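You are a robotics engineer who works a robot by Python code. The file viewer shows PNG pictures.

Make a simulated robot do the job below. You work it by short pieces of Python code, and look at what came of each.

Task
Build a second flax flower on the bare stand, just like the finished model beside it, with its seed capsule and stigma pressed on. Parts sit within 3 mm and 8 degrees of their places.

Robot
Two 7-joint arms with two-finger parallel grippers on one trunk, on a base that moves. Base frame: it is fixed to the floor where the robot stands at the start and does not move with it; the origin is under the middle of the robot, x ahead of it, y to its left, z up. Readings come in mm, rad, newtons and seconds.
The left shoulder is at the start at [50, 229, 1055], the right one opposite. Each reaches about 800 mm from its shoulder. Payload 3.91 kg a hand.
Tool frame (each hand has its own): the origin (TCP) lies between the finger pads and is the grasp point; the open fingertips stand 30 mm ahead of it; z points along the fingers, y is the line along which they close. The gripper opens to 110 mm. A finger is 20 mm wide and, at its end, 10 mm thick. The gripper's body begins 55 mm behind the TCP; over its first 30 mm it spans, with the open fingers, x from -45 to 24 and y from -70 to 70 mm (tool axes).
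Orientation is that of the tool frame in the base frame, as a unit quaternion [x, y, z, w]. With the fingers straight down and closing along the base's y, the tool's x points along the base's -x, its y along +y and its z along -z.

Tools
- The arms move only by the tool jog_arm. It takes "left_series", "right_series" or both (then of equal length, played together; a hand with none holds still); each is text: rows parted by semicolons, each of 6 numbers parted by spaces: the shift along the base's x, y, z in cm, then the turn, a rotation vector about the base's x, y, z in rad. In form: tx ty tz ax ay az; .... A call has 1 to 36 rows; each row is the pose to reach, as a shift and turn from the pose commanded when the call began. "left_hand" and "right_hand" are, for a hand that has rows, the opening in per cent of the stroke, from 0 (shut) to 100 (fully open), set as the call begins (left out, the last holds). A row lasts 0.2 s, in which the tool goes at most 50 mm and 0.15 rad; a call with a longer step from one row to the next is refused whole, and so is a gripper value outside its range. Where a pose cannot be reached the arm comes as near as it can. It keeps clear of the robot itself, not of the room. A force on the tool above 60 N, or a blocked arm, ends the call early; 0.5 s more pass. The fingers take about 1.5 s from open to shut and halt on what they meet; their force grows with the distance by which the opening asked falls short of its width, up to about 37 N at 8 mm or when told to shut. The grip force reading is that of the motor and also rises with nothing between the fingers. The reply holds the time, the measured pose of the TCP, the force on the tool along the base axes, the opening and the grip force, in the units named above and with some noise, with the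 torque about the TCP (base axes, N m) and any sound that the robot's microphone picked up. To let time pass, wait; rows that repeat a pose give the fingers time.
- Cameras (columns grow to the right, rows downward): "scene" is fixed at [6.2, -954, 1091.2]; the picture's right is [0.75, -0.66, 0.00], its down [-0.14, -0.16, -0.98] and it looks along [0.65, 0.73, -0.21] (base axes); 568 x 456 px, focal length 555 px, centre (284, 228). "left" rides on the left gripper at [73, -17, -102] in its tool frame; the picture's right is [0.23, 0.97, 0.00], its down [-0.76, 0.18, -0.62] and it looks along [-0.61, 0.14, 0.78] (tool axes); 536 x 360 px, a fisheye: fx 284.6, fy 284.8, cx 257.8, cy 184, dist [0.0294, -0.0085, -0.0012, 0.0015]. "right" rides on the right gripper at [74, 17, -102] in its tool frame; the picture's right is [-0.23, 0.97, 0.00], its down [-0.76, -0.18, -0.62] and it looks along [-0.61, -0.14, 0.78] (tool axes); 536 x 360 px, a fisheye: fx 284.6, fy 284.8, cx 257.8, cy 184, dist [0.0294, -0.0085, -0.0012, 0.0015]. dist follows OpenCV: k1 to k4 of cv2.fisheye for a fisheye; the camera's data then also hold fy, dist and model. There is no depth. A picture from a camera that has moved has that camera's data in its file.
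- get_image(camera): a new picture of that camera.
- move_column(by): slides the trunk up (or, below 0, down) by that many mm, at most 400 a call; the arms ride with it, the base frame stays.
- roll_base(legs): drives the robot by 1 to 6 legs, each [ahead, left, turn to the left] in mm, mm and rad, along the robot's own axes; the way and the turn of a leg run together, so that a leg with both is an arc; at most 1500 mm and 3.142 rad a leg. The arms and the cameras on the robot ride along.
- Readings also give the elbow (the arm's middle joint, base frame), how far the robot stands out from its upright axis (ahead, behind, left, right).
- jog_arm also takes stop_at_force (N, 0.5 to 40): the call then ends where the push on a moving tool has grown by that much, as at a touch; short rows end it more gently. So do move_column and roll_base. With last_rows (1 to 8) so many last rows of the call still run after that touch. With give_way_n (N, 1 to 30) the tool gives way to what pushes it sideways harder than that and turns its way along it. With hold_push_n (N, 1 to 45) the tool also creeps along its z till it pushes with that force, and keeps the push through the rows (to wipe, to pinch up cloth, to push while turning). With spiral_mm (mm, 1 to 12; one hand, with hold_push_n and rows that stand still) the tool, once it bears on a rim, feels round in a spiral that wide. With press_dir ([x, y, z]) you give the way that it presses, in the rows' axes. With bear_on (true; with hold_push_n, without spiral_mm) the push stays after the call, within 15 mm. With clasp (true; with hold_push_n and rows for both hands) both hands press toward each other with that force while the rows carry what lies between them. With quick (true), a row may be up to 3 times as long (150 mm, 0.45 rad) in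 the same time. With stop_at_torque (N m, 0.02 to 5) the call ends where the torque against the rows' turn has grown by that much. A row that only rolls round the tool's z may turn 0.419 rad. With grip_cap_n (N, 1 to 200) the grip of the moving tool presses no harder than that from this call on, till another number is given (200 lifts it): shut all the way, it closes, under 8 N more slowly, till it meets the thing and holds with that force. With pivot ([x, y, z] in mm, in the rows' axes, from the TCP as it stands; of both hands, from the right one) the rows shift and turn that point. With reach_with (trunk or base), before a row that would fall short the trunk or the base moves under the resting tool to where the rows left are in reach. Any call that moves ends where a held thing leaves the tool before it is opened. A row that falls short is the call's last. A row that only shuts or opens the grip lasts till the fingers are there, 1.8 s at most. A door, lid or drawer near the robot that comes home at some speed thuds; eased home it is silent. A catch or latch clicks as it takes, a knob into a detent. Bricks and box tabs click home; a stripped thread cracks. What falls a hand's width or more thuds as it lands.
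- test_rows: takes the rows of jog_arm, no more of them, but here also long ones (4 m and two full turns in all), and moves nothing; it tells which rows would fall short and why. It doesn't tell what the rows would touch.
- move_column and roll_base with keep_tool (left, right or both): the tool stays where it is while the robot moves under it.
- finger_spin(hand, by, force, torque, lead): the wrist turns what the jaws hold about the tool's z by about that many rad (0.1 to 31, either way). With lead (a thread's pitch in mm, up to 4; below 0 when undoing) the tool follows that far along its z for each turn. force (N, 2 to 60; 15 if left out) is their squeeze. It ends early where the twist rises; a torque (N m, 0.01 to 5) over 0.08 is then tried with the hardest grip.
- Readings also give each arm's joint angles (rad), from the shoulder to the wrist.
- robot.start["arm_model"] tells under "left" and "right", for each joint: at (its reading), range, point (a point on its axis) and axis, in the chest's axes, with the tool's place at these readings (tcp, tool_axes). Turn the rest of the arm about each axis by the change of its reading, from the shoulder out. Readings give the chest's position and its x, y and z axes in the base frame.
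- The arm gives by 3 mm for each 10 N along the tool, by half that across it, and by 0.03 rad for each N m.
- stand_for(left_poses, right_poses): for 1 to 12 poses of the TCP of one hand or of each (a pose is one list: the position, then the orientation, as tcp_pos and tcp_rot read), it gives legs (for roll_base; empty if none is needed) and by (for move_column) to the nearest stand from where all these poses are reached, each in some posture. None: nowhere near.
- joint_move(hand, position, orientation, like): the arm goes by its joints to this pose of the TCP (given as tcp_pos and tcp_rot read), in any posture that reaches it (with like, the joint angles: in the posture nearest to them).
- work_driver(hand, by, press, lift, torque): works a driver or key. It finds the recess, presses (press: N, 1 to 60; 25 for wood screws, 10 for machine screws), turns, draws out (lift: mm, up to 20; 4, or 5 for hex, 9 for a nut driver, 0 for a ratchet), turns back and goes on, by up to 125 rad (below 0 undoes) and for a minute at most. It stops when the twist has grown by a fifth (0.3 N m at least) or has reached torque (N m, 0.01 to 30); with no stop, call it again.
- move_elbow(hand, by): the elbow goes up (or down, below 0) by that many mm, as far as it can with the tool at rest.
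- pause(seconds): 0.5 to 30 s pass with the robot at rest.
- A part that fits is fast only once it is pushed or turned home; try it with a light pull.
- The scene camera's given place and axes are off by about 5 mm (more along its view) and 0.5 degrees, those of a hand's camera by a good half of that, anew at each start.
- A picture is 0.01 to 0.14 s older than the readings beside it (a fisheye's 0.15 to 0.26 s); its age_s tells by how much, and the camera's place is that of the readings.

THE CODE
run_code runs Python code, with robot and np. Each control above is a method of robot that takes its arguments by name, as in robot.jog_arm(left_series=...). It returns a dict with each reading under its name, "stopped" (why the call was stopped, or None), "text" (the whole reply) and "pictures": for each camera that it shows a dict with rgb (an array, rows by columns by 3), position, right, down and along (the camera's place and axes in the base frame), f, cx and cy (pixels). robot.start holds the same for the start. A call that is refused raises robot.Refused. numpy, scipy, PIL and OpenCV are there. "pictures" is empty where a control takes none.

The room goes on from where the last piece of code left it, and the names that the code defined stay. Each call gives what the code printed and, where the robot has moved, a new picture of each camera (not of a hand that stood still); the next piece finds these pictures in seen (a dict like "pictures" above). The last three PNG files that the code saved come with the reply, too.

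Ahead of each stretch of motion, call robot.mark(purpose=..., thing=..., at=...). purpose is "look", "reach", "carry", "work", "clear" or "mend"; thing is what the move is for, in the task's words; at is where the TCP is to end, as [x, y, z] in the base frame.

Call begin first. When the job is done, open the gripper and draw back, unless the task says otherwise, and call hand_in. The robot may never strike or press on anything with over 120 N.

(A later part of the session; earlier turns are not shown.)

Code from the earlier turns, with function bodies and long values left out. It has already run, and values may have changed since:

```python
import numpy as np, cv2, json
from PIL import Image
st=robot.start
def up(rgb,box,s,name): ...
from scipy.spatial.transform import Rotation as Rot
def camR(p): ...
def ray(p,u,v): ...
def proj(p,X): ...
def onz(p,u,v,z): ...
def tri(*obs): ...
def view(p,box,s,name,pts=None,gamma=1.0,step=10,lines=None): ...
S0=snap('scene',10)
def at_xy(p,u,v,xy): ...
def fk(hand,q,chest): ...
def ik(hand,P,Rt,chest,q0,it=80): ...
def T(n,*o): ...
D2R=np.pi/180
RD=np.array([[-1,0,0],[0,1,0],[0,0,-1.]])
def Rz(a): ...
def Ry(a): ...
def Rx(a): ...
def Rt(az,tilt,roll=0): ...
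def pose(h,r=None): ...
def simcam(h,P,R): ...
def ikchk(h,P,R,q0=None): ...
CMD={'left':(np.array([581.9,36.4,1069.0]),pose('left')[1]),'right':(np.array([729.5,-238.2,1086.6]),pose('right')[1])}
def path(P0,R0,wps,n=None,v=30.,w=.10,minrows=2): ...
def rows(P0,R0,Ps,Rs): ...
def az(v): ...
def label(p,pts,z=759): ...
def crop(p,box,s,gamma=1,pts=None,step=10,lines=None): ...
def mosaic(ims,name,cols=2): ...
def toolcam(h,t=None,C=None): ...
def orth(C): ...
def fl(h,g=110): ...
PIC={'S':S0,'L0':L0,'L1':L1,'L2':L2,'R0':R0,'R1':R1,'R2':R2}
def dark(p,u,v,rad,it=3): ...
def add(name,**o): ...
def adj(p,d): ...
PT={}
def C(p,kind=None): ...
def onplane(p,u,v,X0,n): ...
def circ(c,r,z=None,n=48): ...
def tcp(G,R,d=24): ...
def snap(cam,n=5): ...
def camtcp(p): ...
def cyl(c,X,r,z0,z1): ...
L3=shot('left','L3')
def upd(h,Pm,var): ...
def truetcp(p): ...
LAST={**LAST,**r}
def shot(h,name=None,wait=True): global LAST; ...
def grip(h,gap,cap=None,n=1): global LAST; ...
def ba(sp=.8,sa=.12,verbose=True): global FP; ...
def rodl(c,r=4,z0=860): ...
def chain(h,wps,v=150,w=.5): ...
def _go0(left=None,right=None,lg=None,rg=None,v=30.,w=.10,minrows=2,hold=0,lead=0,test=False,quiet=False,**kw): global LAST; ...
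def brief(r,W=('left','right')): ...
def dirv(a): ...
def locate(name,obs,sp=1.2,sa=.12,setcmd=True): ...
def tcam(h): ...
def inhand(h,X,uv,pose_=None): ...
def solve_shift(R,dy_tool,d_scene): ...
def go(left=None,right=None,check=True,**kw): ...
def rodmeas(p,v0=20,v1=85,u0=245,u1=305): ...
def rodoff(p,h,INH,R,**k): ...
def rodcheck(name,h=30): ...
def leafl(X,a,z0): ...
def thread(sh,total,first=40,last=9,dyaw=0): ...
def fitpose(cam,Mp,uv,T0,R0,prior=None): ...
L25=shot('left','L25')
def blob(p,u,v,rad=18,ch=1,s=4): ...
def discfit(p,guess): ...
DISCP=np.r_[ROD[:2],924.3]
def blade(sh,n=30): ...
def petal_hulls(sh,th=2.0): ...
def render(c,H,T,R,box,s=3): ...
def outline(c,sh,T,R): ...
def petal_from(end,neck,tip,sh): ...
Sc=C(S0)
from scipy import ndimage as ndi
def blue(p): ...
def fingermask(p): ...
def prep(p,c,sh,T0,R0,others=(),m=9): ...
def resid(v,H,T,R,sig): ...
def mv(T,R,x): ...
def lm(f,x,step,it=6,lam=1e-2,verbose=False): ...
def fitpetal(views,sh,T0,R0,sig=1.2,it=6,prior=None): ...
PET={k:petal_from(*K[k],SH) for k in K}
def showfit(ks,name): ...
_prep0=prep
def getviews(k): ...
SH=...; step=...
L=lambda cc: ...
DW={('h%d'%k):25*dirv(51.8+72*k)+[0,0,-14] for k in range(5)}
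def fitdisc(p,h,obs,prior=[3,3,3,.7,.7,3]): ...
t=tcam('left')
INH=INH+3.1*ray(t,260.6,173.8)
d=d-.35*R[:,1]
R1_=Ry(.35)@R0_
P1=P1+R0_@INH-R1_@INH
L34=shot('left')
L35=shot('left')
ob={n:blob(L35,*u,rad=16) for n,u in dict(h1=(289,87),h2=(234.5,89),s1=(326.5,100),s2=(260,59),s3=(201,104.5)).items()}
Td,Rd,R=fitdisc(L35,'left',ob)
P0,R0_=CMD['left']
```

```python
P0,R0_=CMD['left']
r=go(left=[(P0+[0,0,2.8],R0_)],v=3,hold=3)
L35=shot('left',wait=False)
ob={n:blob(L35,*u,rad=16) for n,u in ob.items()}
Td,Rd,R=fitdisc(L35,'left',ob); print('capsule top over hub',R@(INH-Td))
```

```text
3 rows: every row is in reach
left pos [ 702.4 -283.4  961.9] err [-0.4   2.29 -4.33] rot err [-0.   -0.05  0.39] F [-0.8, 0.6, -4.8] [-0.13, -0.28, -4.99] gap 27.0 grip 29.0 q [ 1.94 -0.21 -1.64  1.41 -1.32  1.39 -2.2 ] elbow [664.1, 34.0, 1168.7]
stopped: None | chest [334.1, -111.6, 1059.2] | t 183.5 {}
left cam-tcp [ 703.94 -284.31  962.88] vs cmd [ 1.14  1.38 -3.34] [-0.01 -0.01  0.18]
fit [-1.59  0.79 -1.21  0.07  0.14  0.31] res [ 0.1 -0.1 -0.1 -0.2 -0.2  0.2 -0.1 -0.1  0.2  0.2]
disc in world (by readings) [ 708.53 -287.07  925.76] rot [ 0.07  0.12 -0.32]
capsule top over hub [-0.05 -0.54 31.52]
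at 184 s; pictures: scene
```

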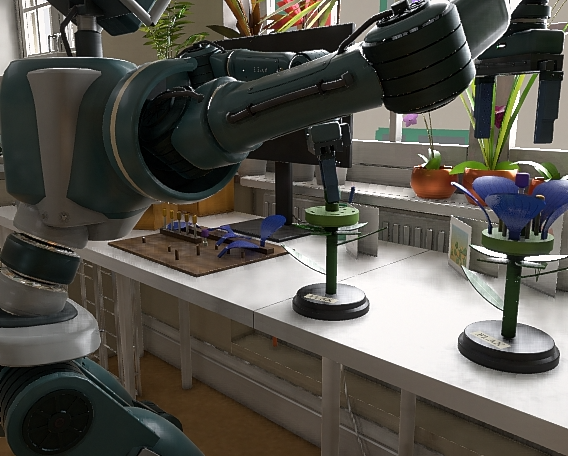

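```python
PIC['L8']['gap']=32
VW={1:['R1','L3','L4','L13','S','L25'],2:['R1','L1','L2','L25','S','L26','L4'],3:['L2','L17','L30','R1','L25','L8','L18','L13'],4:['L30','L2','L17','L18','R1','L31'],5:['L30','L31','L32','L8','L13','R0']}
def getviews(k):
    vs=[_prep0(PIC[n],C(PIC[n]),SH,*PET[k],others=[PET[j] for j in PET if j!=k]) for n in VW[k]]
    for v,nm in zip(vs,VW[k]):
        v['name']=nm; x0,y0,x1,y1=v['box']; im=v['p']['rgb'][y0:y1,x0:x1].astype(float)
        if k==1:
            Hh=np.array([[[a*5,b*10,c_] for a in(-1,1) for b in(-1,1) for c_ in(-3,14)]]); v['w']*=render(v['c'],Hh,*PET[1],v['box'])<.1
        if k==5 and nm in('L13','R0','L8'):
            pale=(np.abs(im[...,0]-im[...,1])<12)&(im[...,1]>im[...,2]+2)&(im.mean(2)<215); v['w']*=~ndi.binary_dilation(pale,iterations=2)
        tab=render(v['c'],petal_hulls(SH)[:1],*PET[k],v['box'])>.1
        v['w']*=1+1.0*ndi.binary_dilation(tab,iterations=4)
    return vs
OFF={}
def shifted(v,o):
    c=dict(v['c']); c['cx']=c['cx']+o[0]; c['cy']=c['cy']+o[1]; return {**v,'c':c}
for rnd in range(2):
    ks=[1,2,3,4,5]; VS={k:getviews(k) for k in ks}; n=len(SH); allv=[(k,v) for k in ks for v in VS[k]]
    H=petal_hulls(SH)
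    for k,v in allv:   # small image offsets for the pose noise of each picture
        sg=2.0 if v['name'] in('L31','L32','L26','L30') else .6
        o,_=lm(lambda o:np.r_[resid(shifted(v,o),H,*PET[k],1.0),o/sg*1.5],OFF.get((k,v['name']),np.zeros(2)),np.array([.4,.4]),it=3); OFF[(k,v['name'])]=o
    def f(x):
        H=petal_hulls(SH+x[:n]); o=[resid(shifted(v,OFF[(k,v['name'])]),H,*mv(*PET[k],x[n+6*(k-1):n+6*k]),1.0) for k,v in allv]
        w=(SH+x[:n])[7:]
        return np.concatenate(o+[[(w[0]-(SH+x[:n])[1]/2)*3,((SH+x[:n])[2]-3.2)*2]])
    x,cc=lm(f,np.zeros(n+30),step,it=5)
    SH=SH+x[:n]
    for i,k in enumerate(ks): PET[k]=mv(*PET[k],x[n+6*i:n+6*i+6])
    print(cc,SH)
u,bx,bz,ph,bw=blade(SH)
for k in sorted(PET):
    Tn,Rn=PET[k]; print(k,'end',Tn,'neck',Tn+Rn[:,2]*SH[0],'tabdir',Rn[:,2],'y',Rn[:,1],'tip',Tn+Rn@[bx[-1],0,bz[-1]],'zmin',(petal_hulls(SH).reshape(-1,3)@Rn.T+Tn)[:,2].min())
def tabl(c,k):
    Tn,Rn=PET[k]; a,b,L_=SH[2]/2,SH[1]/2,SH[0]
    return [proj(c,np.array([[s*a,b,L_],[s*a,b,0],[s*a,-b,0],[s*a,-b,L_],[s*a,b,L_]])@Rn.T+Tn) for s in(-1,1)]+[outline(c,SH,Tn,Rn)[1:-2]]
ims=[]
for k,nm,box,s in[(3,'L8',(0,20,60,70),9),(3,'L17',(340,135,400,185),9),(5,'L8',(5,95,65,145),9),(5,'L32',(245,70,335,125),6),(2,'S',(212,235,252,265),14),(1,'S',(250,222,285,255),14),(2,'L25',(40,55,100,110),8),(4,'L17',(415,170,475,210),9),(1,'L3',(65,45,125,100),8)]:
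    c=shifted({'c':C(PIC[nm])},OFF[(k,nm)])['c']; ims.append(crop(PIC[nm],box,s,gamma=.6,lines=tabl(c,k),step=1000))
mosaic(ims,'a.png',3)
```

```text
3992.7560584620187 [ 23.97  14.5    3.23  85.48   8.67  83.94 -33.27   7.61  11.13  17.87  26.05  33.23  36.22  33.78  27.54  19.22   5.57]
3938.604407125786 [ 22.89  14.4    3.33  86.8    8.13  87.43 -35.99   7.6   10.7   17.48  25.7   33.1   36.22  33.85  27.61  19.03   4.45]
1 end [838.12  74.48 745.76] neck [842.06  74.48 768.31] tabdir [ 0.17 -0.    0.99] y [-0.04  1.    0.01] tip [906.08  76.56 822.38] zmin 745.4240545327318
2 end [730.68 102.26 743.53] neck [748.04  98.94 758.07] tabdir [ 0.76 -0.15  0.64] y [ 0.21  0.98 -0.02] tip [830.03  81.48 757.4 ] zmin 742.0633196084484
3 end [791.78 198.32 743.85] neck [811.2  199.81 755.88] tabdir [0.85 0.06 0.53] y [-0.09  1.    0.02] tip [893.84 207.17 743.88] zmin 742.3132963095003
4 end [884.37 250.97 744.54] neck [883.77 270.35 756.7 ] tabdir [-0.03  0.85  0.53] y [-1.   -0.02 -0.02] tip [882.52 353.39 745.3 ] zmin 742.9827691824568
5 end [867.57 391.73 744.94] neck [849.82 390.65 759.35] tabdir [-0.78 -0.05  0.63] y [ 0.07 -1.    0.01] tip [766.19 385.12 758.04] zmin 743.5994036895755
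at 184 s; pictures: a.png
```

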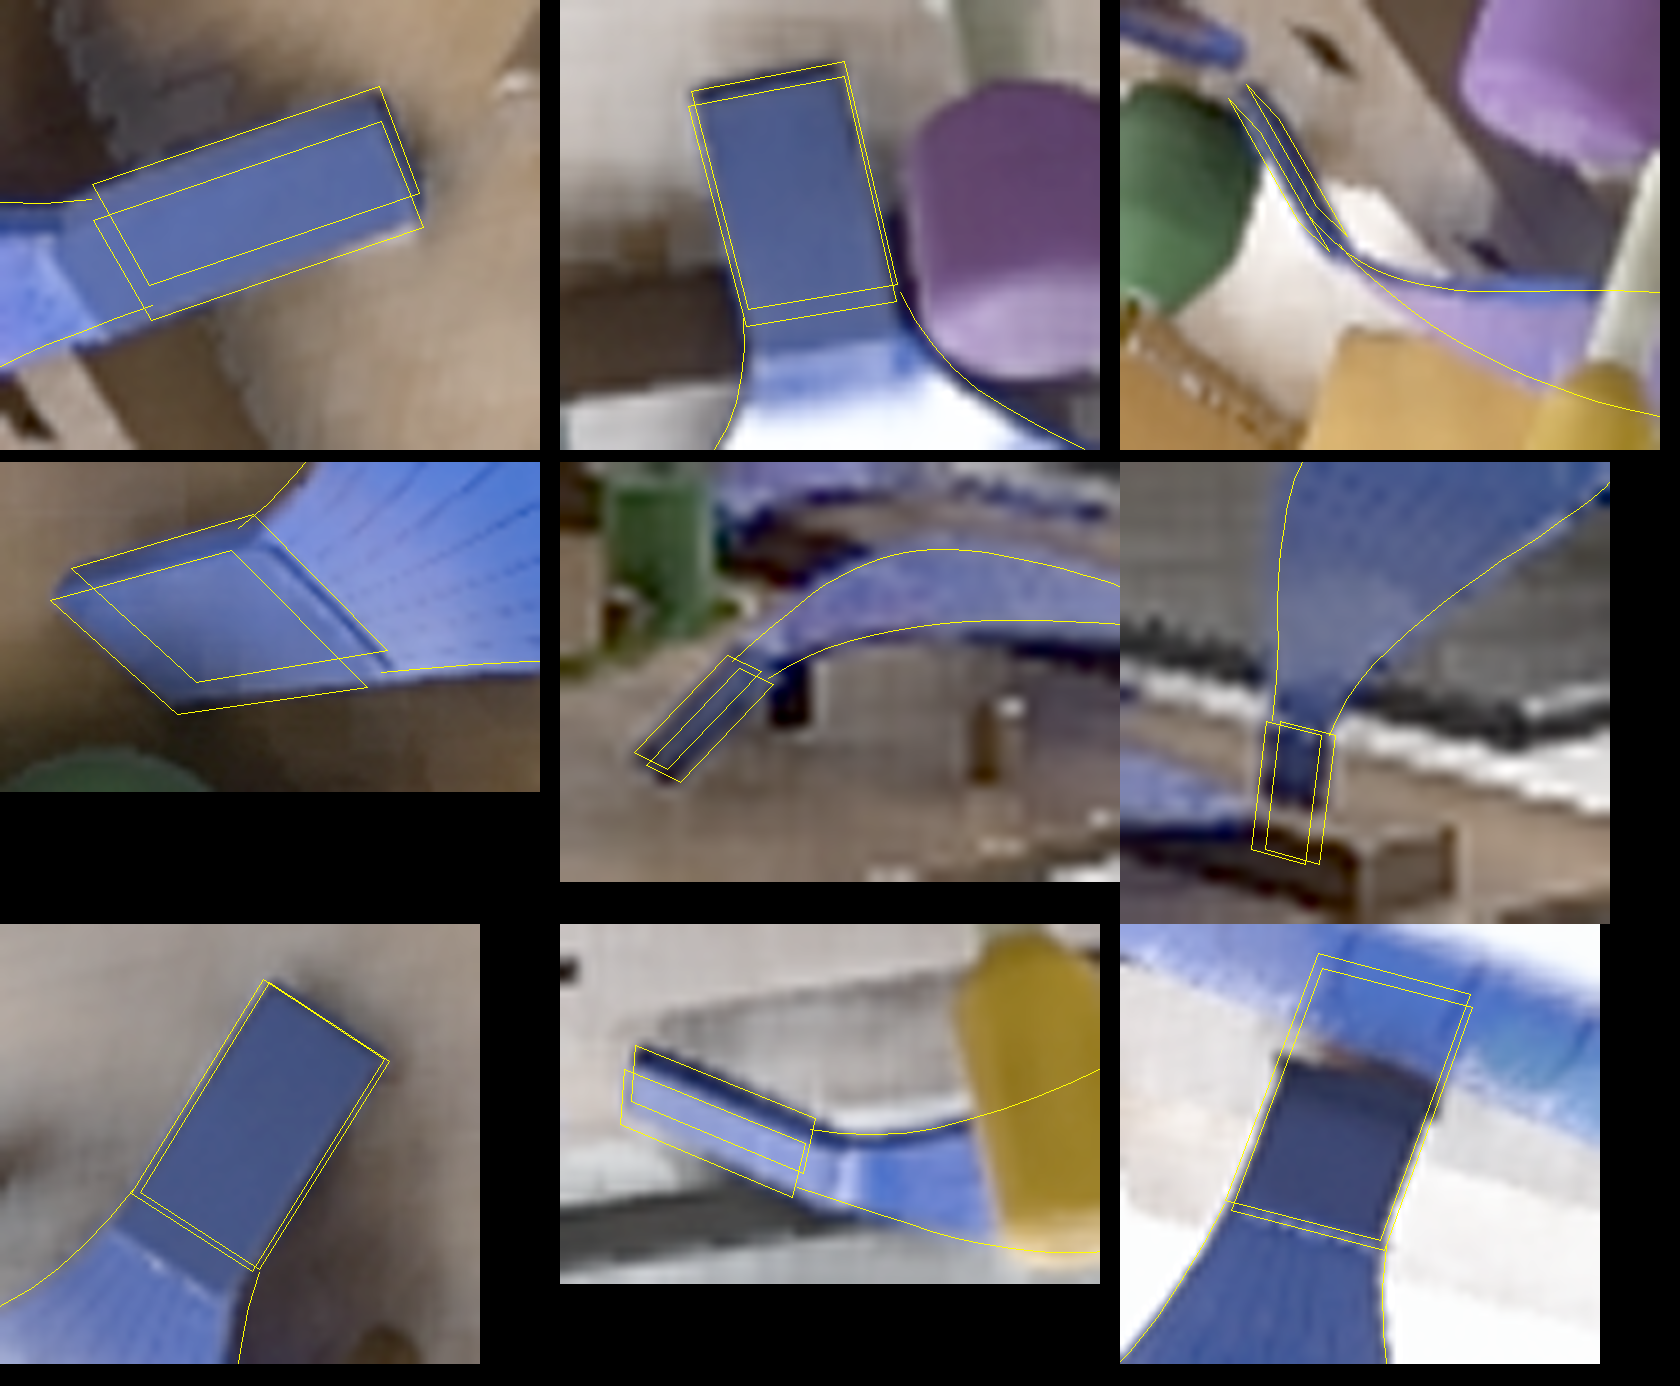

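```python
c=C(PIC['L14']); q=np.array([onz(c,*uv,PT['ds3'][2]) for uv in[(299.5,100),(330.3,84),(341.8,90.3),(311,105)]]); print('slot sides',[round(np.linalg.norm(q[i]-q[(i+1)%4]),2) for i in range(4)])
c=C(L3); q=np.array([onz(c,*uv,PT['ds5'][2]) for uv in[(420,29),(442.5,6.7),(451.3,12.2),(429,33)]]); print('slot sides',[round(np.linalg.norm(q[i]-q[(i+1)%4]),2) for i in range(4)])
c=C(L25); print('hole',np.linalg.norm(onz(c,234.7,72,762)-onz(c,245.7,72,762)))
SH[0]=26.3; SH[1]=13.8; SH[2]=3.0; SH[3]=83.5; SH[4]=17; SH[5]=60; SH[6]=-18; SH[7]=7
free=np.array([3,4,5,6]+list(range(8,17)))
for rnd in range(2):
    VS={k:getviews(k) for k in ks}; allv=[(k,v) for k in ks for v in VS[k]]; n=len(free)
    def ex(x): s=SH.copy(); s[free]+=x[:n]; return s
    def f(x):
        H=petal_hulls(ex(x)); return np.concatenate([resid(shifted(v,OFF[(k,v['name'])]),H,*mv(*PET[k],x[n+6*(k-1):n+6*k]),1.0) for k,v in allv])
    x,cc=lm(f,np.zeros(n+30),np.r_[step[free],step[17:]],it=6)
    SH=ex(x)
    for i,k in enumerate(ks): PET[k]=mv(*PET[k],x[n+6*i:n+6*i+6])
    print(cc,SH); H=petal_hulls(SH)
    for k,v in allv:
        sg=2.0 if v['name'] in('L31','L32','L26','L30') else .6
        o,_=lm(lambda o:np.r_[resid(shifted(v,o),H,*PET[k],1.0),o/sg*1.5],OFF[(k,v['name'])],np.array([.4,.4]),it=3); OFF[(k,v['name'])]=o
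u,bx,bz,ph,bw=blade(SH); i=np.argmax(bw); print('widest',bx[i],bz[i],ph[i]/D2R,bw[i],'tip',bx[-1],bz[-1])
for k in sorted(PET):
    Tn,Rn=PET[k]; print(k,'end',Tn,'neck',Tn+Rn[:,2]*SH[0],'tabdir',Rn[:,2],'y',Rn[:,1],'tip',Tn+Rn@[bx[-1],0,bz[-1]],'zmin',(petal_hulls(SH).reshape(-1,3)@Rn.T+Tn)[:,2].min())
ims=[]
for k,nm,box,s in[(3,'L8',(0,20,60,70),9),(3,'L17',(340,135,400,185),9),(5,'L8',(5,95,65,145),9),(5,'L32',(245,70,335,125),6),(2,'S',(212,235,252,265),14),(1,'S',(250,222,285,255),14),(2,'L25',(40,55,100,110),8),(4,'L17',(415,170,475,210),9)]:
    c=shifted({'c':C(PIC[nm])},OFF[(k,nm)])['c']; ims.append(crop(PIC[nm],box,s,gamma=.6,lines=tabl(c,k),step=1000))
# model flower's left petal drawn upright in its slot
Mc=np.r_[PT['mstig'][:2],910.3]; ims.append(crop(S0,(445,172,505,242),6,gamma=.6,lines=[outline(Sc,SH,Mc+37*dirv(128)+[0,0,-12],Rz(128))],step=1000))
mosaic(ims,'a.png',3)
```

```text
slot sides [np.float64(14.7), np.float64(4.59), np.float64(14.58), np.float64(4.7)]
slot sides [np.float64(15.03), np.float64(4.57), np.float64(14.65), np.float64(4.54)]
hole 6.456948613518793
4247.424 [ 26.3   13.8    3.    83.81  15.43  67.56 -21.25   7.    12.21  18.49  26.75  33.31  35.99  33.2   27.06  18.88   6.05]
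4237.4263 [ 26.3   13.8    3.    83.82  15.43  67.56 -21.26   7.    12.23  18.49  26.75  33.31  35.98  33.2   27.06  18.91   6.12]
widest 32.797057139836895 72.56093935614389 51.85839726065228 35.962772528360524 tip 54.73215595175307 86.72816444346749
1 end [838.41  74.48 744.8 ] neck [842.34  74.48 770.81] tabdir [0.15 0.   0.99] y [-0.04  1.    0.01] tip [905.45  76.49 822.38] zmin 744.5438201886409
2 end [729.84 102.47 743.73] neck [749.6   98.59 760.64] tabdir [ 0.75 -0.15  0.64] y [ 0.2   0.98 -0.02] tip [829.34  81.86 757.6 ] zmin 742.4737444419983
3 end [791.66 198.24 743.66] neck [813.86 199.89 757.68] tabdir [0.84 0.06 0.53] y [-0.09  1.    0.03] tip [893.77 207.86 743.6 ] zmin 742.1778899679804
4 end [884.24 250.78 744.33] neck [883.52 272.9  758.54] tabdir [-0.03  0.84  0.54] y [-1.   -0.01 -0.03] tip [882.88 353.33 745.16] zmin 742.8566950280539
5 end [867.83 391.41 745.13] neck [847.49 390.06 761.74] tabdir [-0.77 -0.05  0.63] y [ 0.05 -1.   -0.01] tip [766.19 385.65 757.5 ] zmin 743.8714338203109
at 184 s; pictures: a.png
```

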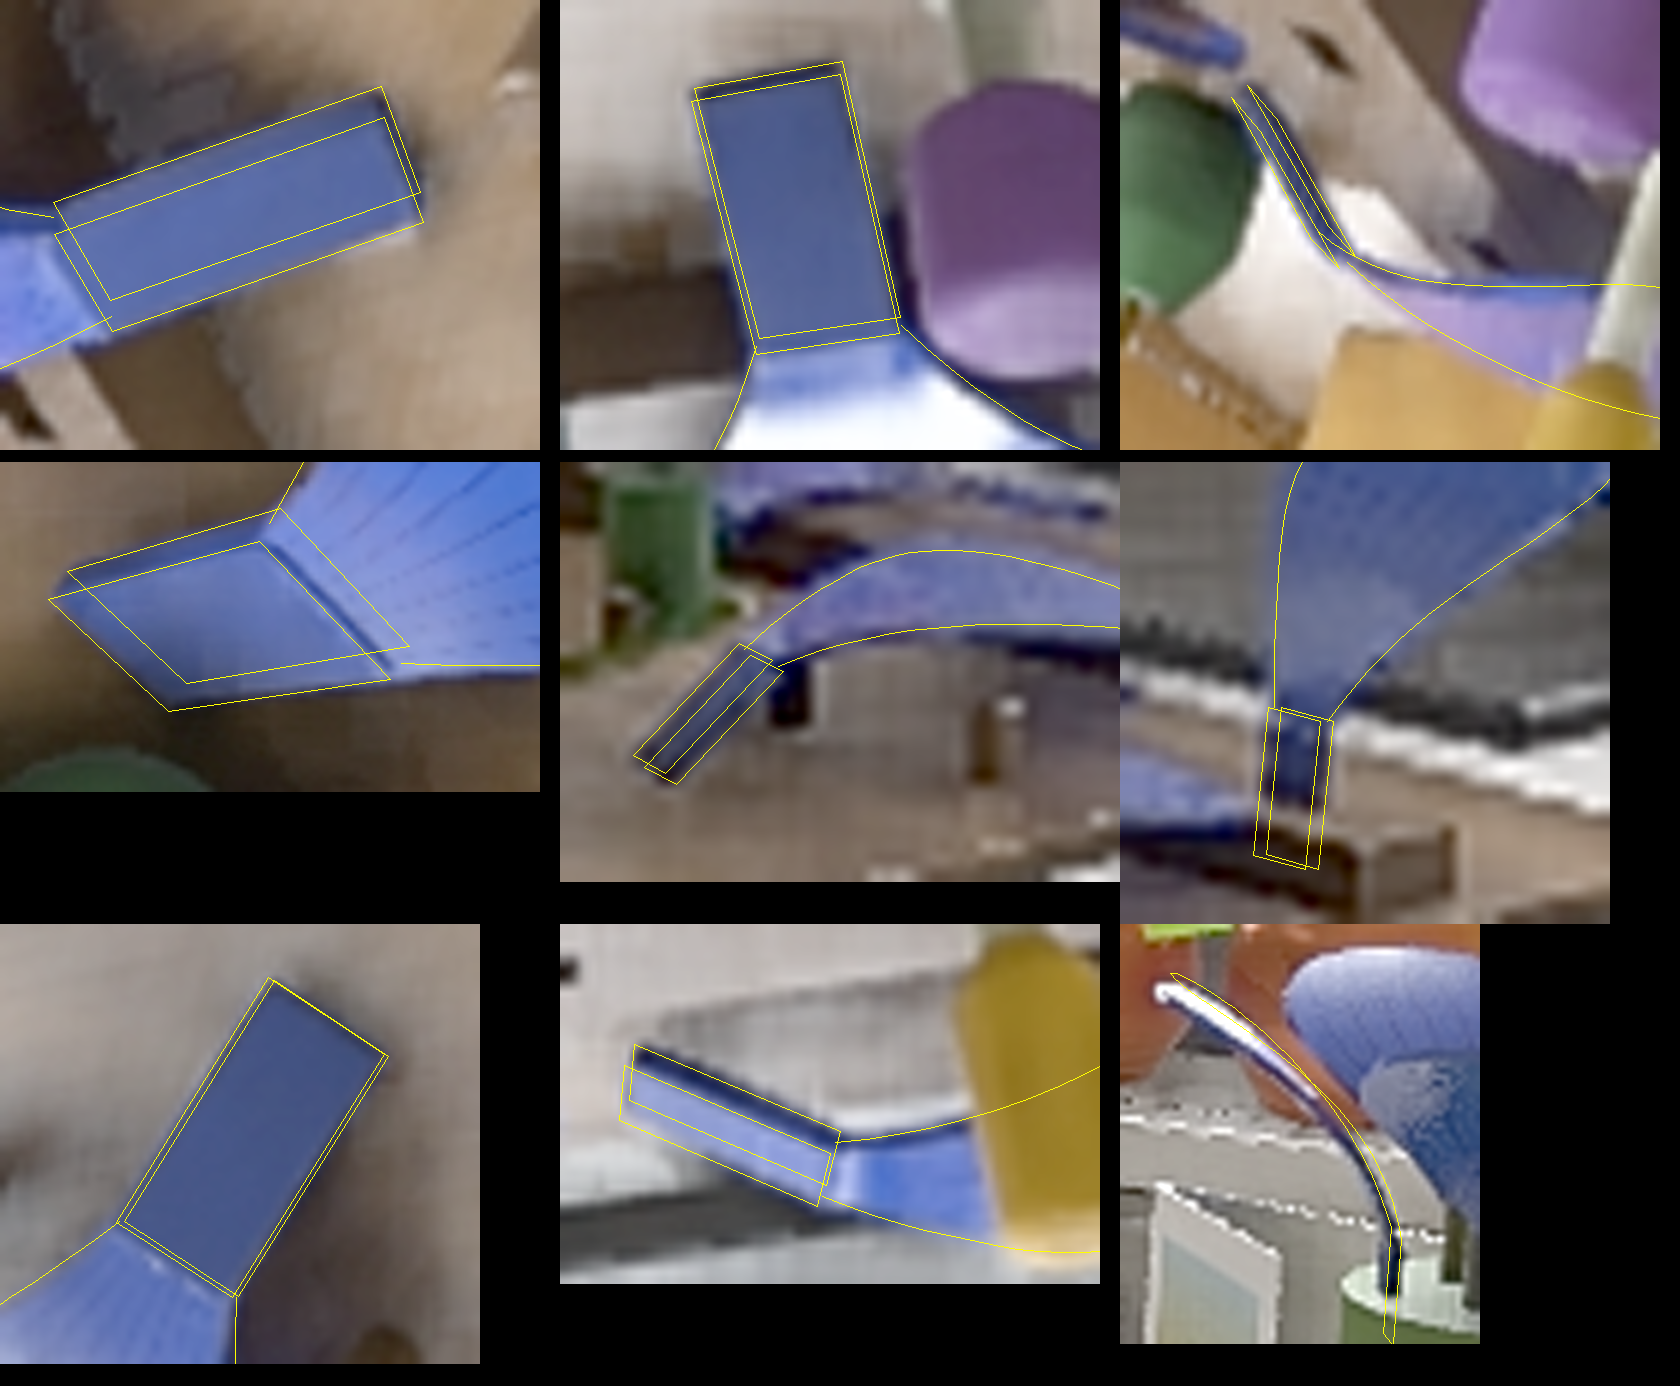

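```python
P0,R0_=CMD['left']; CMD['left']=(P0+[0,.8,-1.5],Ry(-.1)@R0_); P0,R0_=CMD['left']
Pc=P0+[0,0,48]
robot.mark(purpose="clear",thing="seed capsule",at=list(Pc))
r=go(left=[(Pc,R0_)],lg=86,lead=2,v=22)
GP=np.array([32.8,0,72.6])
def edgepose(Tn,Rn,lean=0,xo=2.5,zo=22):
    R=Rn@Ry(lean)@RD     # tool z down the tab, camera on the inner side
    return Tn+Rn@GP-R@[xo,0,zo],R
Pg,Rg=edgepose(*PET[1],lean=-2.5); print(Pg,Rg[:,2],Rg[:,1])
pre=Pg-42*Rg[:,2]
robot.mark(purpose="reach",thing="standing petal",at=list(Pg))
w=[((750,-170,1000),Rt(-26,6)),(pre+[-15,-45,45],Rt(-2,-4)),(pre,Rg)]
r=go(left=w,v=33)
L36=shot('left','L36'); c=C(L36)
view(L36,(120,0,420,230),4,'a.png',gamma=.7,lines=[outline(c,SH,*PET[1]),outline(c,SH,*PET[2])],pts=proj(c,[PT['slot2'],PT['bcFR']]),step=20)
```

```text
4 rows: every row is in reach
left pos [ 702.9 -283.9 1011.2] err [ 0.1   0.99 -1.53] rot err [-0.03 -0.06  0.28] F [0.0, 0.1, 0.3]  gap 86.2 grip 0.1 q [ 2.01 -0.21 -1.56  1.34 -1.26  1.48 -2.24] elbow [655.1, 35.8, 1186.9]
stopped: None | chest [333.9, -111.5, 1059.3] | t 186.4 {}
[886.49  75.75 833.3 ] [-0.11  0.   -0.99] [-0.04  1.    0.01]
16 rows: every row is in reach
left pos [890.7  76.8 875.8] err [-0.25  1.11  0.74] rot err [-0.09 -0.02 -0.24] F [0.5, 0.8, -0.1]  gap 86.2 grip 0.0 q [ 1.72  0.48 -1.82  1.18 -1.32  1.54 -2.45] elbow [664.0, 243.0, 1098.7]
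stopped: None | chest [333.3, -111.0, 1059.7] | t 190.0 {}
left cam-tcp [889.61  75.59 874.81] vs cmd [-1.28 -0.35 -0.42] [-0.1  -0.04  0.27]
at 191 s; pictures: scene, left, a.png
```

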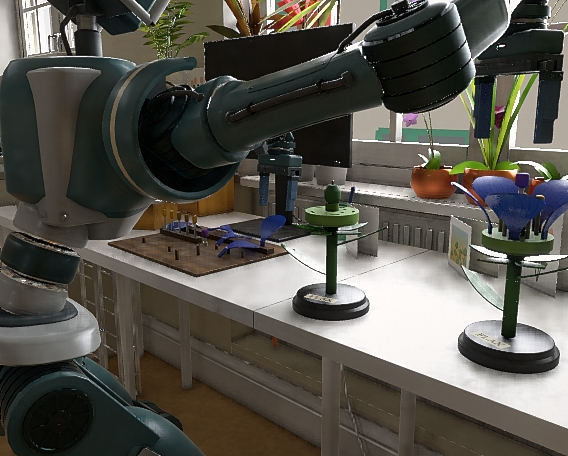

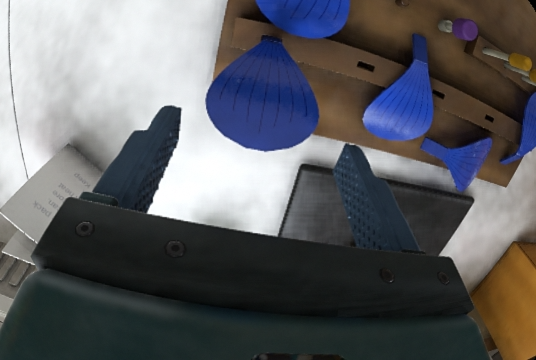

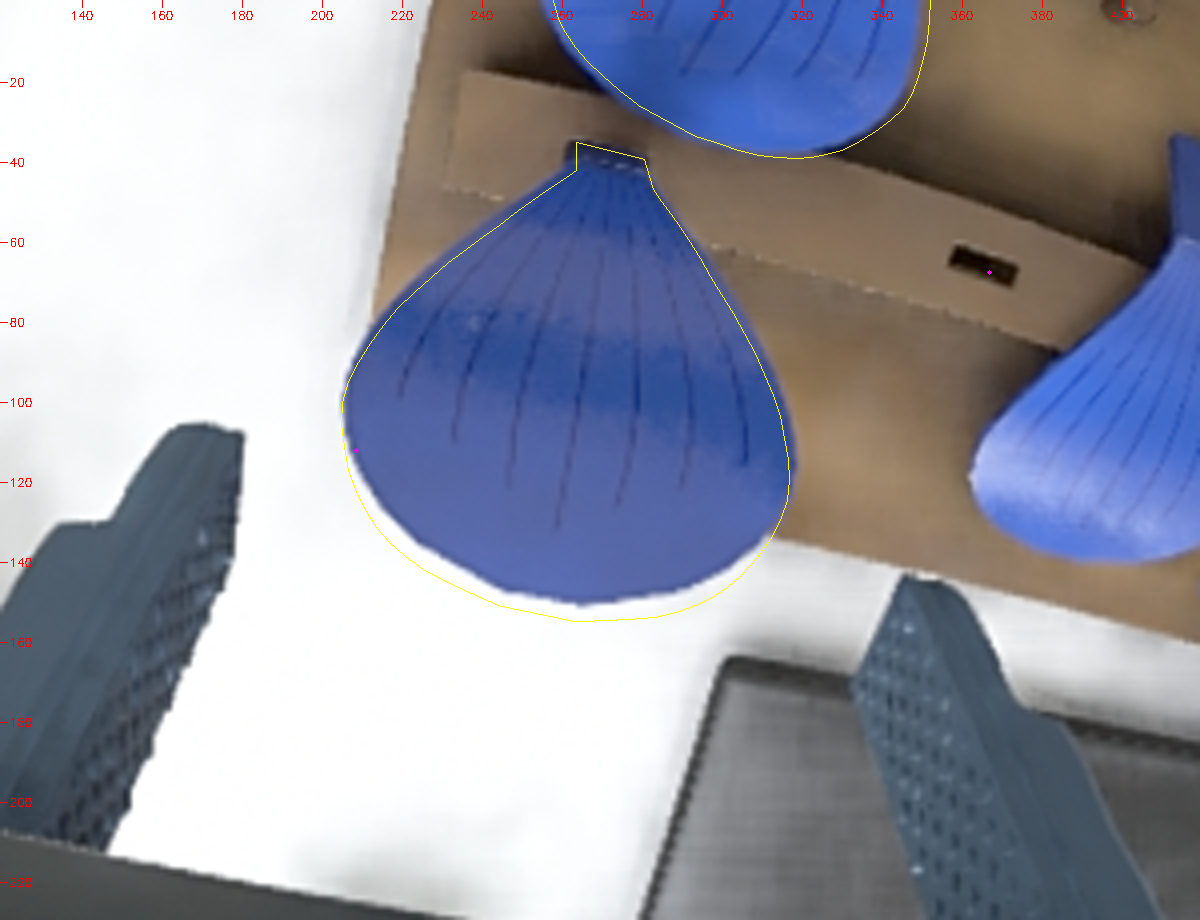

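```python
locate('L36',dict(slot2=(365.3,66),slot3=blob(L36,*proj(c,PT['slot3']),rad=8,ch=0),slot4=blob(L36,*proj(c,PT['slot4']),rad=7,ch=0)),sp=1.2,setcmd=False)
VW[1]=['R1','L3','L4','L13','S','L25','L36']; OFF[(1,'L36')]=np.zeros(2)
vs=[shifted(v,OFF[(1,v['name'])]) for v in getviews(1)]
Tn,Rn,cc,x=fitpetal(vs,SH,*PET[1],sig=1.0); print(x,cc,Rn[:,2],Rn[:,1]); PET[1]=(Tn,Rn)
CMD['left']=((truetcp(L36)[0]*2+CMD['left'][0])/3,CMD['left'][1])
Pg,Rg=edgepose(*PET[1],lean=-2.5); print(Pg)
c=C(L36); view(L36,(190,20,390,170),5,'a.png',gamma=.7,lines=[outline(c,SH,*PET[1])],step=20)
r=go(left=[(Pg,Rg)],v=11)
r=grip('left',0,15)
L37=shot('left','L37',wait=False); c=C(L37)
view(L37,(160,20,380,220),5,'b.png',gamma=.7,lines=[outline(c,SH,*PET[1])],step=20)
```

```text
locate [ 1.12  0.9   0.38  0.03 -0.   -0.04] res [ 0.2  0.   0.1  0.  -0.3  0.1]
true tcp [890.3   76.95 875.04] cmd [890.9   75.95 875.23] [-0.07 -0.06  0.24]
[-1.48  0.36 -0.37  0.59 -2.06  1.94] 416.90338 [ 0.11 -0.01  0.99] [-0.07  1.    0.01]
[883.66  76.55 833.81]
6 rows: every row is in reach
left pos [884.6  77.8 833.5] err [ 0.94  1.25 -0.31] rot err [-0.07  0.21  0.19] F [-0.5, -0.2, -0.5]  gap 86.2 grip 0.0 q [ 1.66  0.51 -1.85  1.25 -1.38  1.43 -2.36] elbow [664.9, 251.1, 1074.5]
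stopped: None | chest [333.4, -111.0, 1059.7] | t 192.2 {}
left pos [884.7  76.8 834.3] err [0.86 0.01 0.55] rot err [-0.07  0.21  0.19] F [0.5, 0.2, 0.0] [0.18, -0.03, -0.04] gap 71.3 grip 13.7 q [ 1.66  0.51 -1.85  1.25 -1.38  1.44 -2.36] elbow [659.4, 255.6, 1077.9]
right pos [ 722.8 -591.9 1076.7] err [2.8 0.1 0.7] rot err [ 0.09 -0.14 -0.18] F [0.3, 0.7, 0.0] [0.26, 0.08, 0.23] gap 109.9 grip 0.1 q [ 2.49  1.3  -2.03  1.53 -1.35  2.01 -2.48] elbow [452.9, -633.2, 1133.8]
stopped: None | chest [333.4, -111.0, 1059.7] | t 193.6 {}
left cam-tcp [883.46  75.62 833.64] vs cmd [-0.38 -1.18 -0.12] [-0.15  0.09  0.05]
at 194 s; pictures: scene, left, a.png, b.png
```

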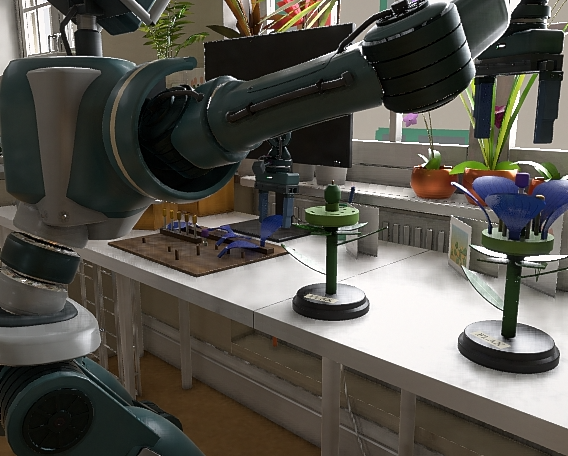

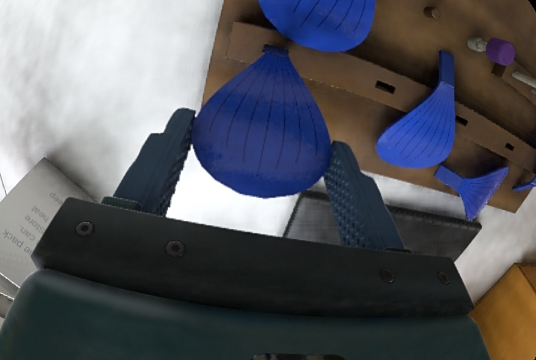

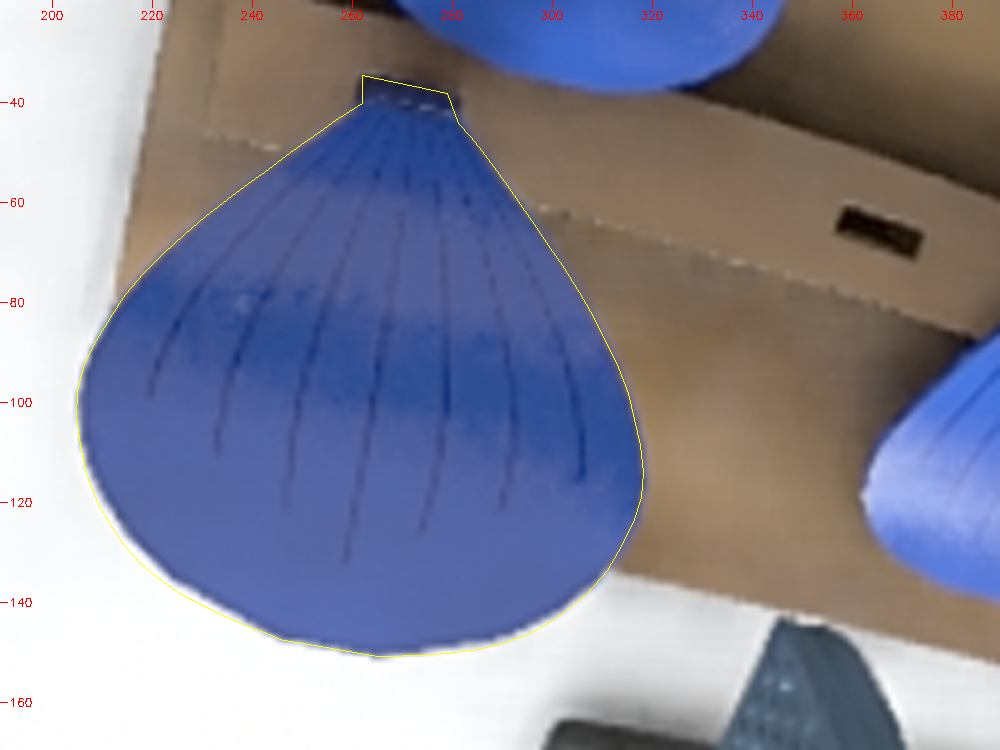

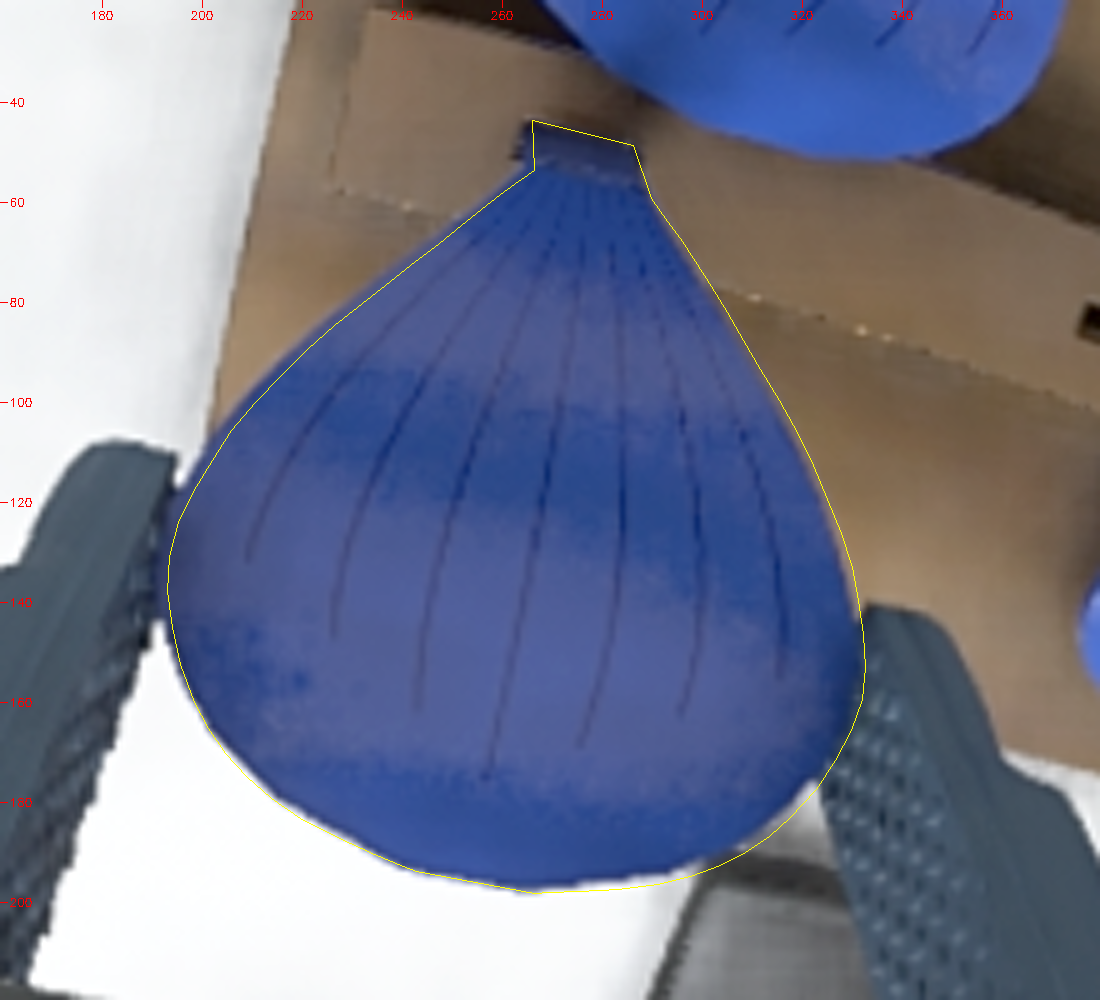

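```python
def heldview(p,h,T0,R0,others=(),m=9,tabw=1.5):
    v=_prep0(p,tcam(h),SH,T0,R0,others=others,m=m)
    tab=render(v['c'],petal_hulls(SH)[:1],T0,R0,v['box'])>.1; v['w']*=1+tabw*ndi.binary_dilation(tab,iterations=4); return v
def fitheld(p,h,T0,R0,others=(),extra=(),prior=np.array([3,3,3,6,6,6.]),sigs=(2.,1.)):
    for sig in sigs:
        T0,R0,cc,x=fitpetal([heldview(p,h,T0,R0,others)]+list(extra),SH,T0,R0,sig=sig,prior=prior)
        print('held fit',x,round(float(cc),1))
    return T0,R0
Pt,Rt_=truetcp(L37)
HT,HR=fitheld(L37,'left',Rt_.T@(PET[1][0]-Pt),Rt_.T@PET[1][1],others=[(Rt_.T@(PET[2][0]-Pt),Rt_.T@PET[2][1])])
print(HT,HT+HR@GP,Rot.from_matrix(HR@RD.T).as_rotvec(degrees=True))
def slotpose(k,h,HT,HR,lean=0,dz=0,cen=None,a0=15.8):
    a=a0+72*k; Rp=Rz(a)@Ry(lean); cen=DISCP if cen is None else cen
    Tp=cen+[0,0,-14]+37*dirv(a)+[0,0,dz]; R=Rp@HR.T; return Tp-R@HT,R
P0,R0_=CMD['left']; P,Rs=slotpose(2,'left',HT,HR,lean=1,dz=9); print(P,Rs[:,2])
td=PET[1][1][:,2]*.7+np.array([0,0,.3])
robot.mark(purpose="carry",thing="first petal into the disc",at=list(P-[0,0,20]))
r=go(left=[(P0+20*td,R0_)],v=6,stop_at_force=4)
assert not r['stopped']
w=[(P0+[-15,-15,85],Rt(12,-3)),((750,-110,1020),Rt(85,0)),(P+[-4,25,28],Rt(150,0)),(P,Rs)]
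r=go(left=w,w=.115,v=28)
L38=shot('left','L38'); S12=snap('scene',8); c=C(L38); cs=C(S12,'scene'); Pt,Rt_=truetcp(L38)
view(L38,(170,0,370,210),6,'a.png',gamma=.7,lines=[outline(tcam('left'),SH,HT,HR)],pts=proj(c,[DISCP+v for v in DW.values()]),step=10)
view(S12,(270,150,365,225),14,'b.png',gamma=.6,lines=[outline(cs,SH,Pt+Rt_@HT,Rt_@HR)])
```

```text
held fit [-0.26 -0.46  1.61  0.5  -1.58  1.39] 19.7
held fit [0. 0. 0. 0. 0. 0.] 42.6
[36.25  0.65 95.05] [ 2.42  0.22 22.92] [0.32 0.82 1.44]
[ 638.03 -261.19 1014.23] [ 0.   -0.01 -1.  ]
5 rows: every row is in reach
left pos [885.7  76.1 852.8] err [ 0.26 -0.62 -0.86] rot err [-0.07  0.21  0.19] F [0.4, 0.1, 0.1]  gap 71.0 grip 12.9 q [ 1.7   0.51 -1.86  1.25 -1.35  1.46 -2.37] elbow [660.8, 254.2, 1090.5]
stopped: None | chest [333.3, -111.0, 1060.1] | t 195.0 {}
29 rows: every row is in reach
left pos [ 637.  -262.2 1014.2] err [-1.03 -1.01 -0.03] rot err [-0.24 -0.19  0.12] F [-0.4, -0.1, 0.7]  gap 71.0 grip 13.3 q [ 2.43 -0.24 -1.88  1.48 -0.63  1.25  1.09] elbow [583.1, 25.7, 1281.3]
stopped: None | chest [334.0, -111.3, 1058.1] | t 201.3 {}
left cam-tcp [ 637.67 -264.75 1013.61] vs cmd [-0.2  -3.4  -0.62] [-0.24 -0.2  -0.17]
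at 202 s; pictures: scene, left, a.png, b.png
```

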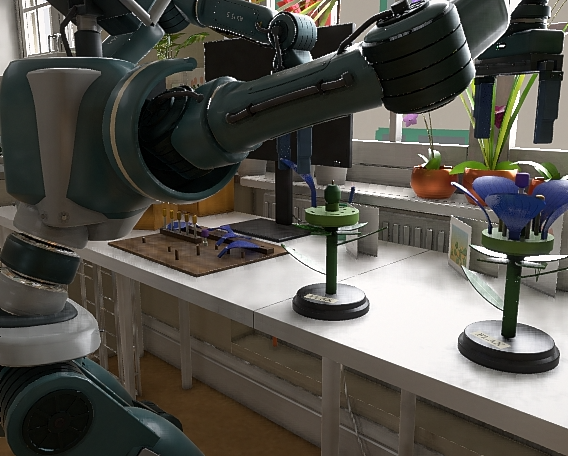

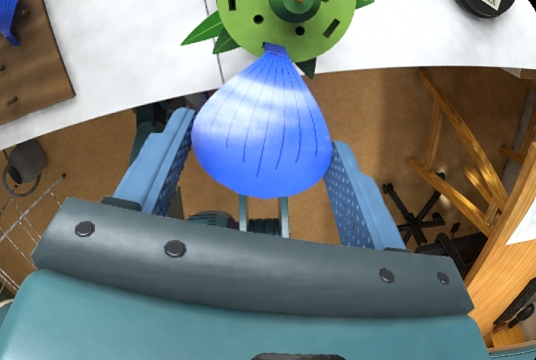

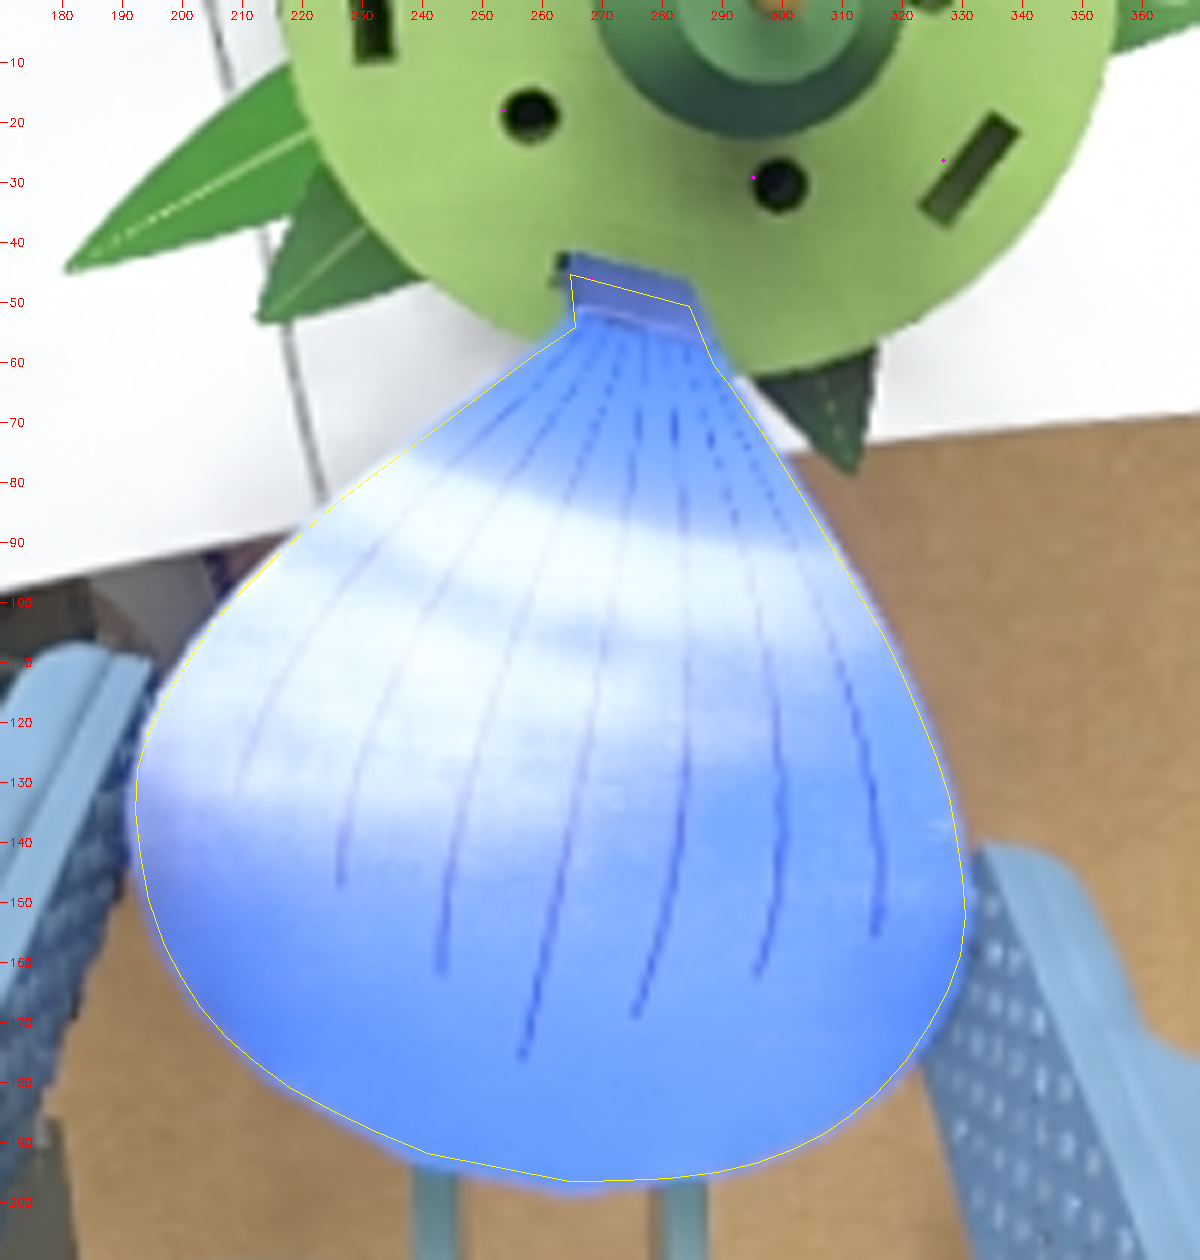

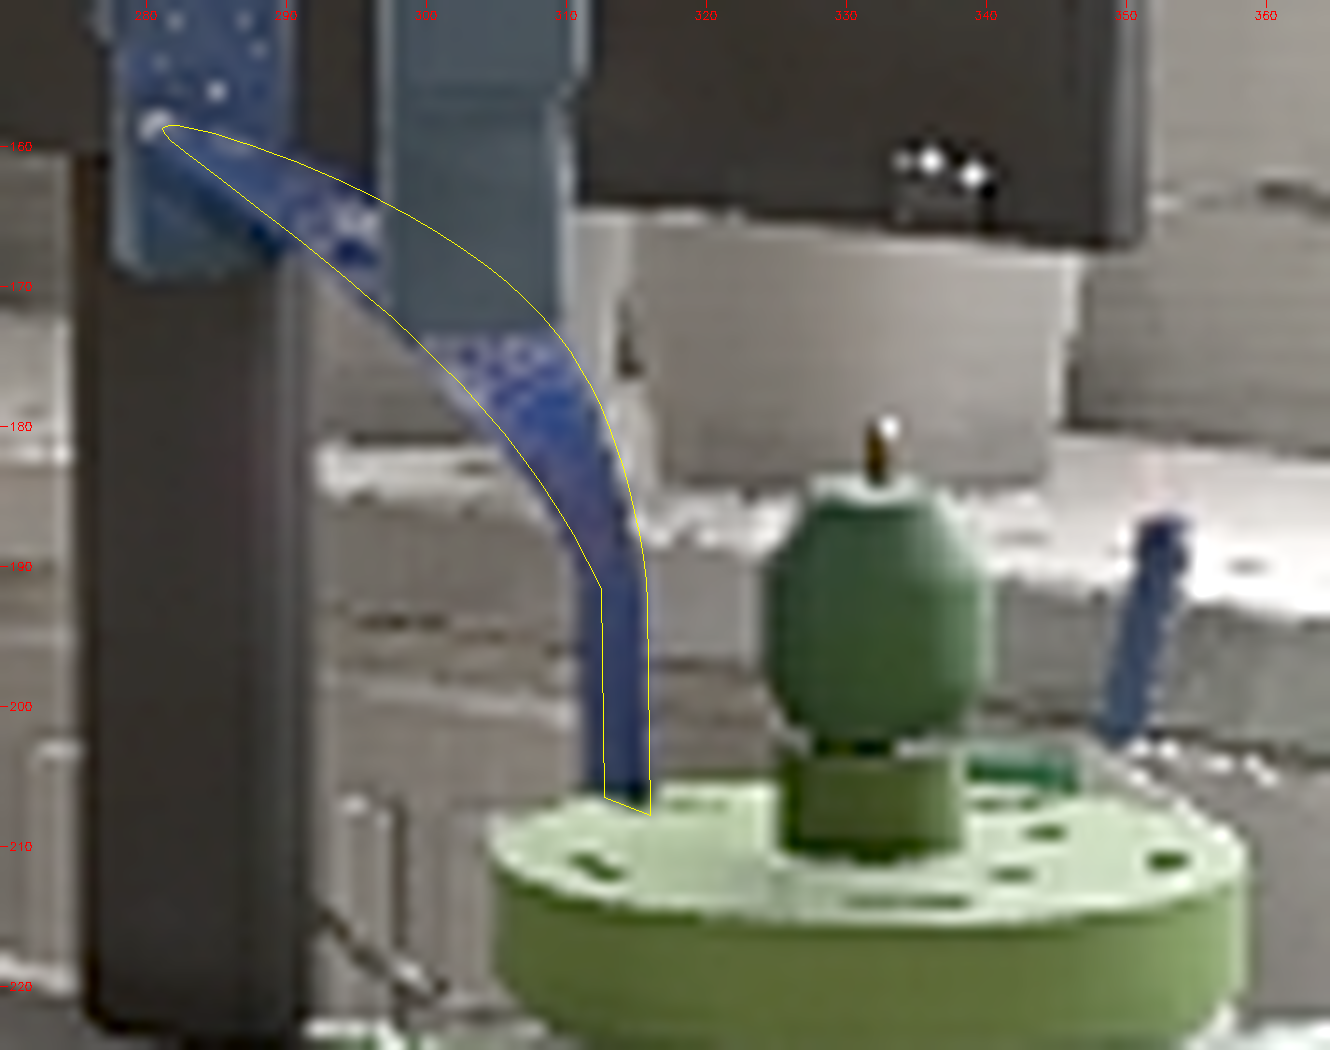

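```python
import inspect
p=PIC['L38']
view(p,(200,0,380,110),6,'a.png',gamma=.8)
Image.fromarray(p['rgb']).resize((1072,720)).save('b.png')
print(truetcp(p), LAST['left'] if 'left' in LAST else LAST.keys())
```

```text
(array([ 637.67, -264.75, 1013.61]), array([[ 0.95, -0.32,  0.  ],
       [-0.32, -0.95, -0.01],
       [ 0.01,  0.01, -1.  ]])) dict_keys(['stopped', 'text', 'clock', 'left_tcp_pos', 'left_tcp_rot', 'left_contact_force', 'left_ft_torque', 'left_finger_gap', 'left_grasp_force', 'left_joint angles', 'left_elbow', 'right_tcp_pos', 'right_tcp_rot', 'right_contact_force', 'right_ft_torque', 'right_finger_gap', 'right_grasp_force', 'right_joint angles', 'right_elbow', 'trunk travel left (down, up)', 'robot x, y, heading', 'stands out', 'chest position', 'chest axes', 'pictures', "left joints allow a turn about the tool's z of", 'left_mean force', 'right_mean force'])
at 202 s; pictures: a.png, b.png
```

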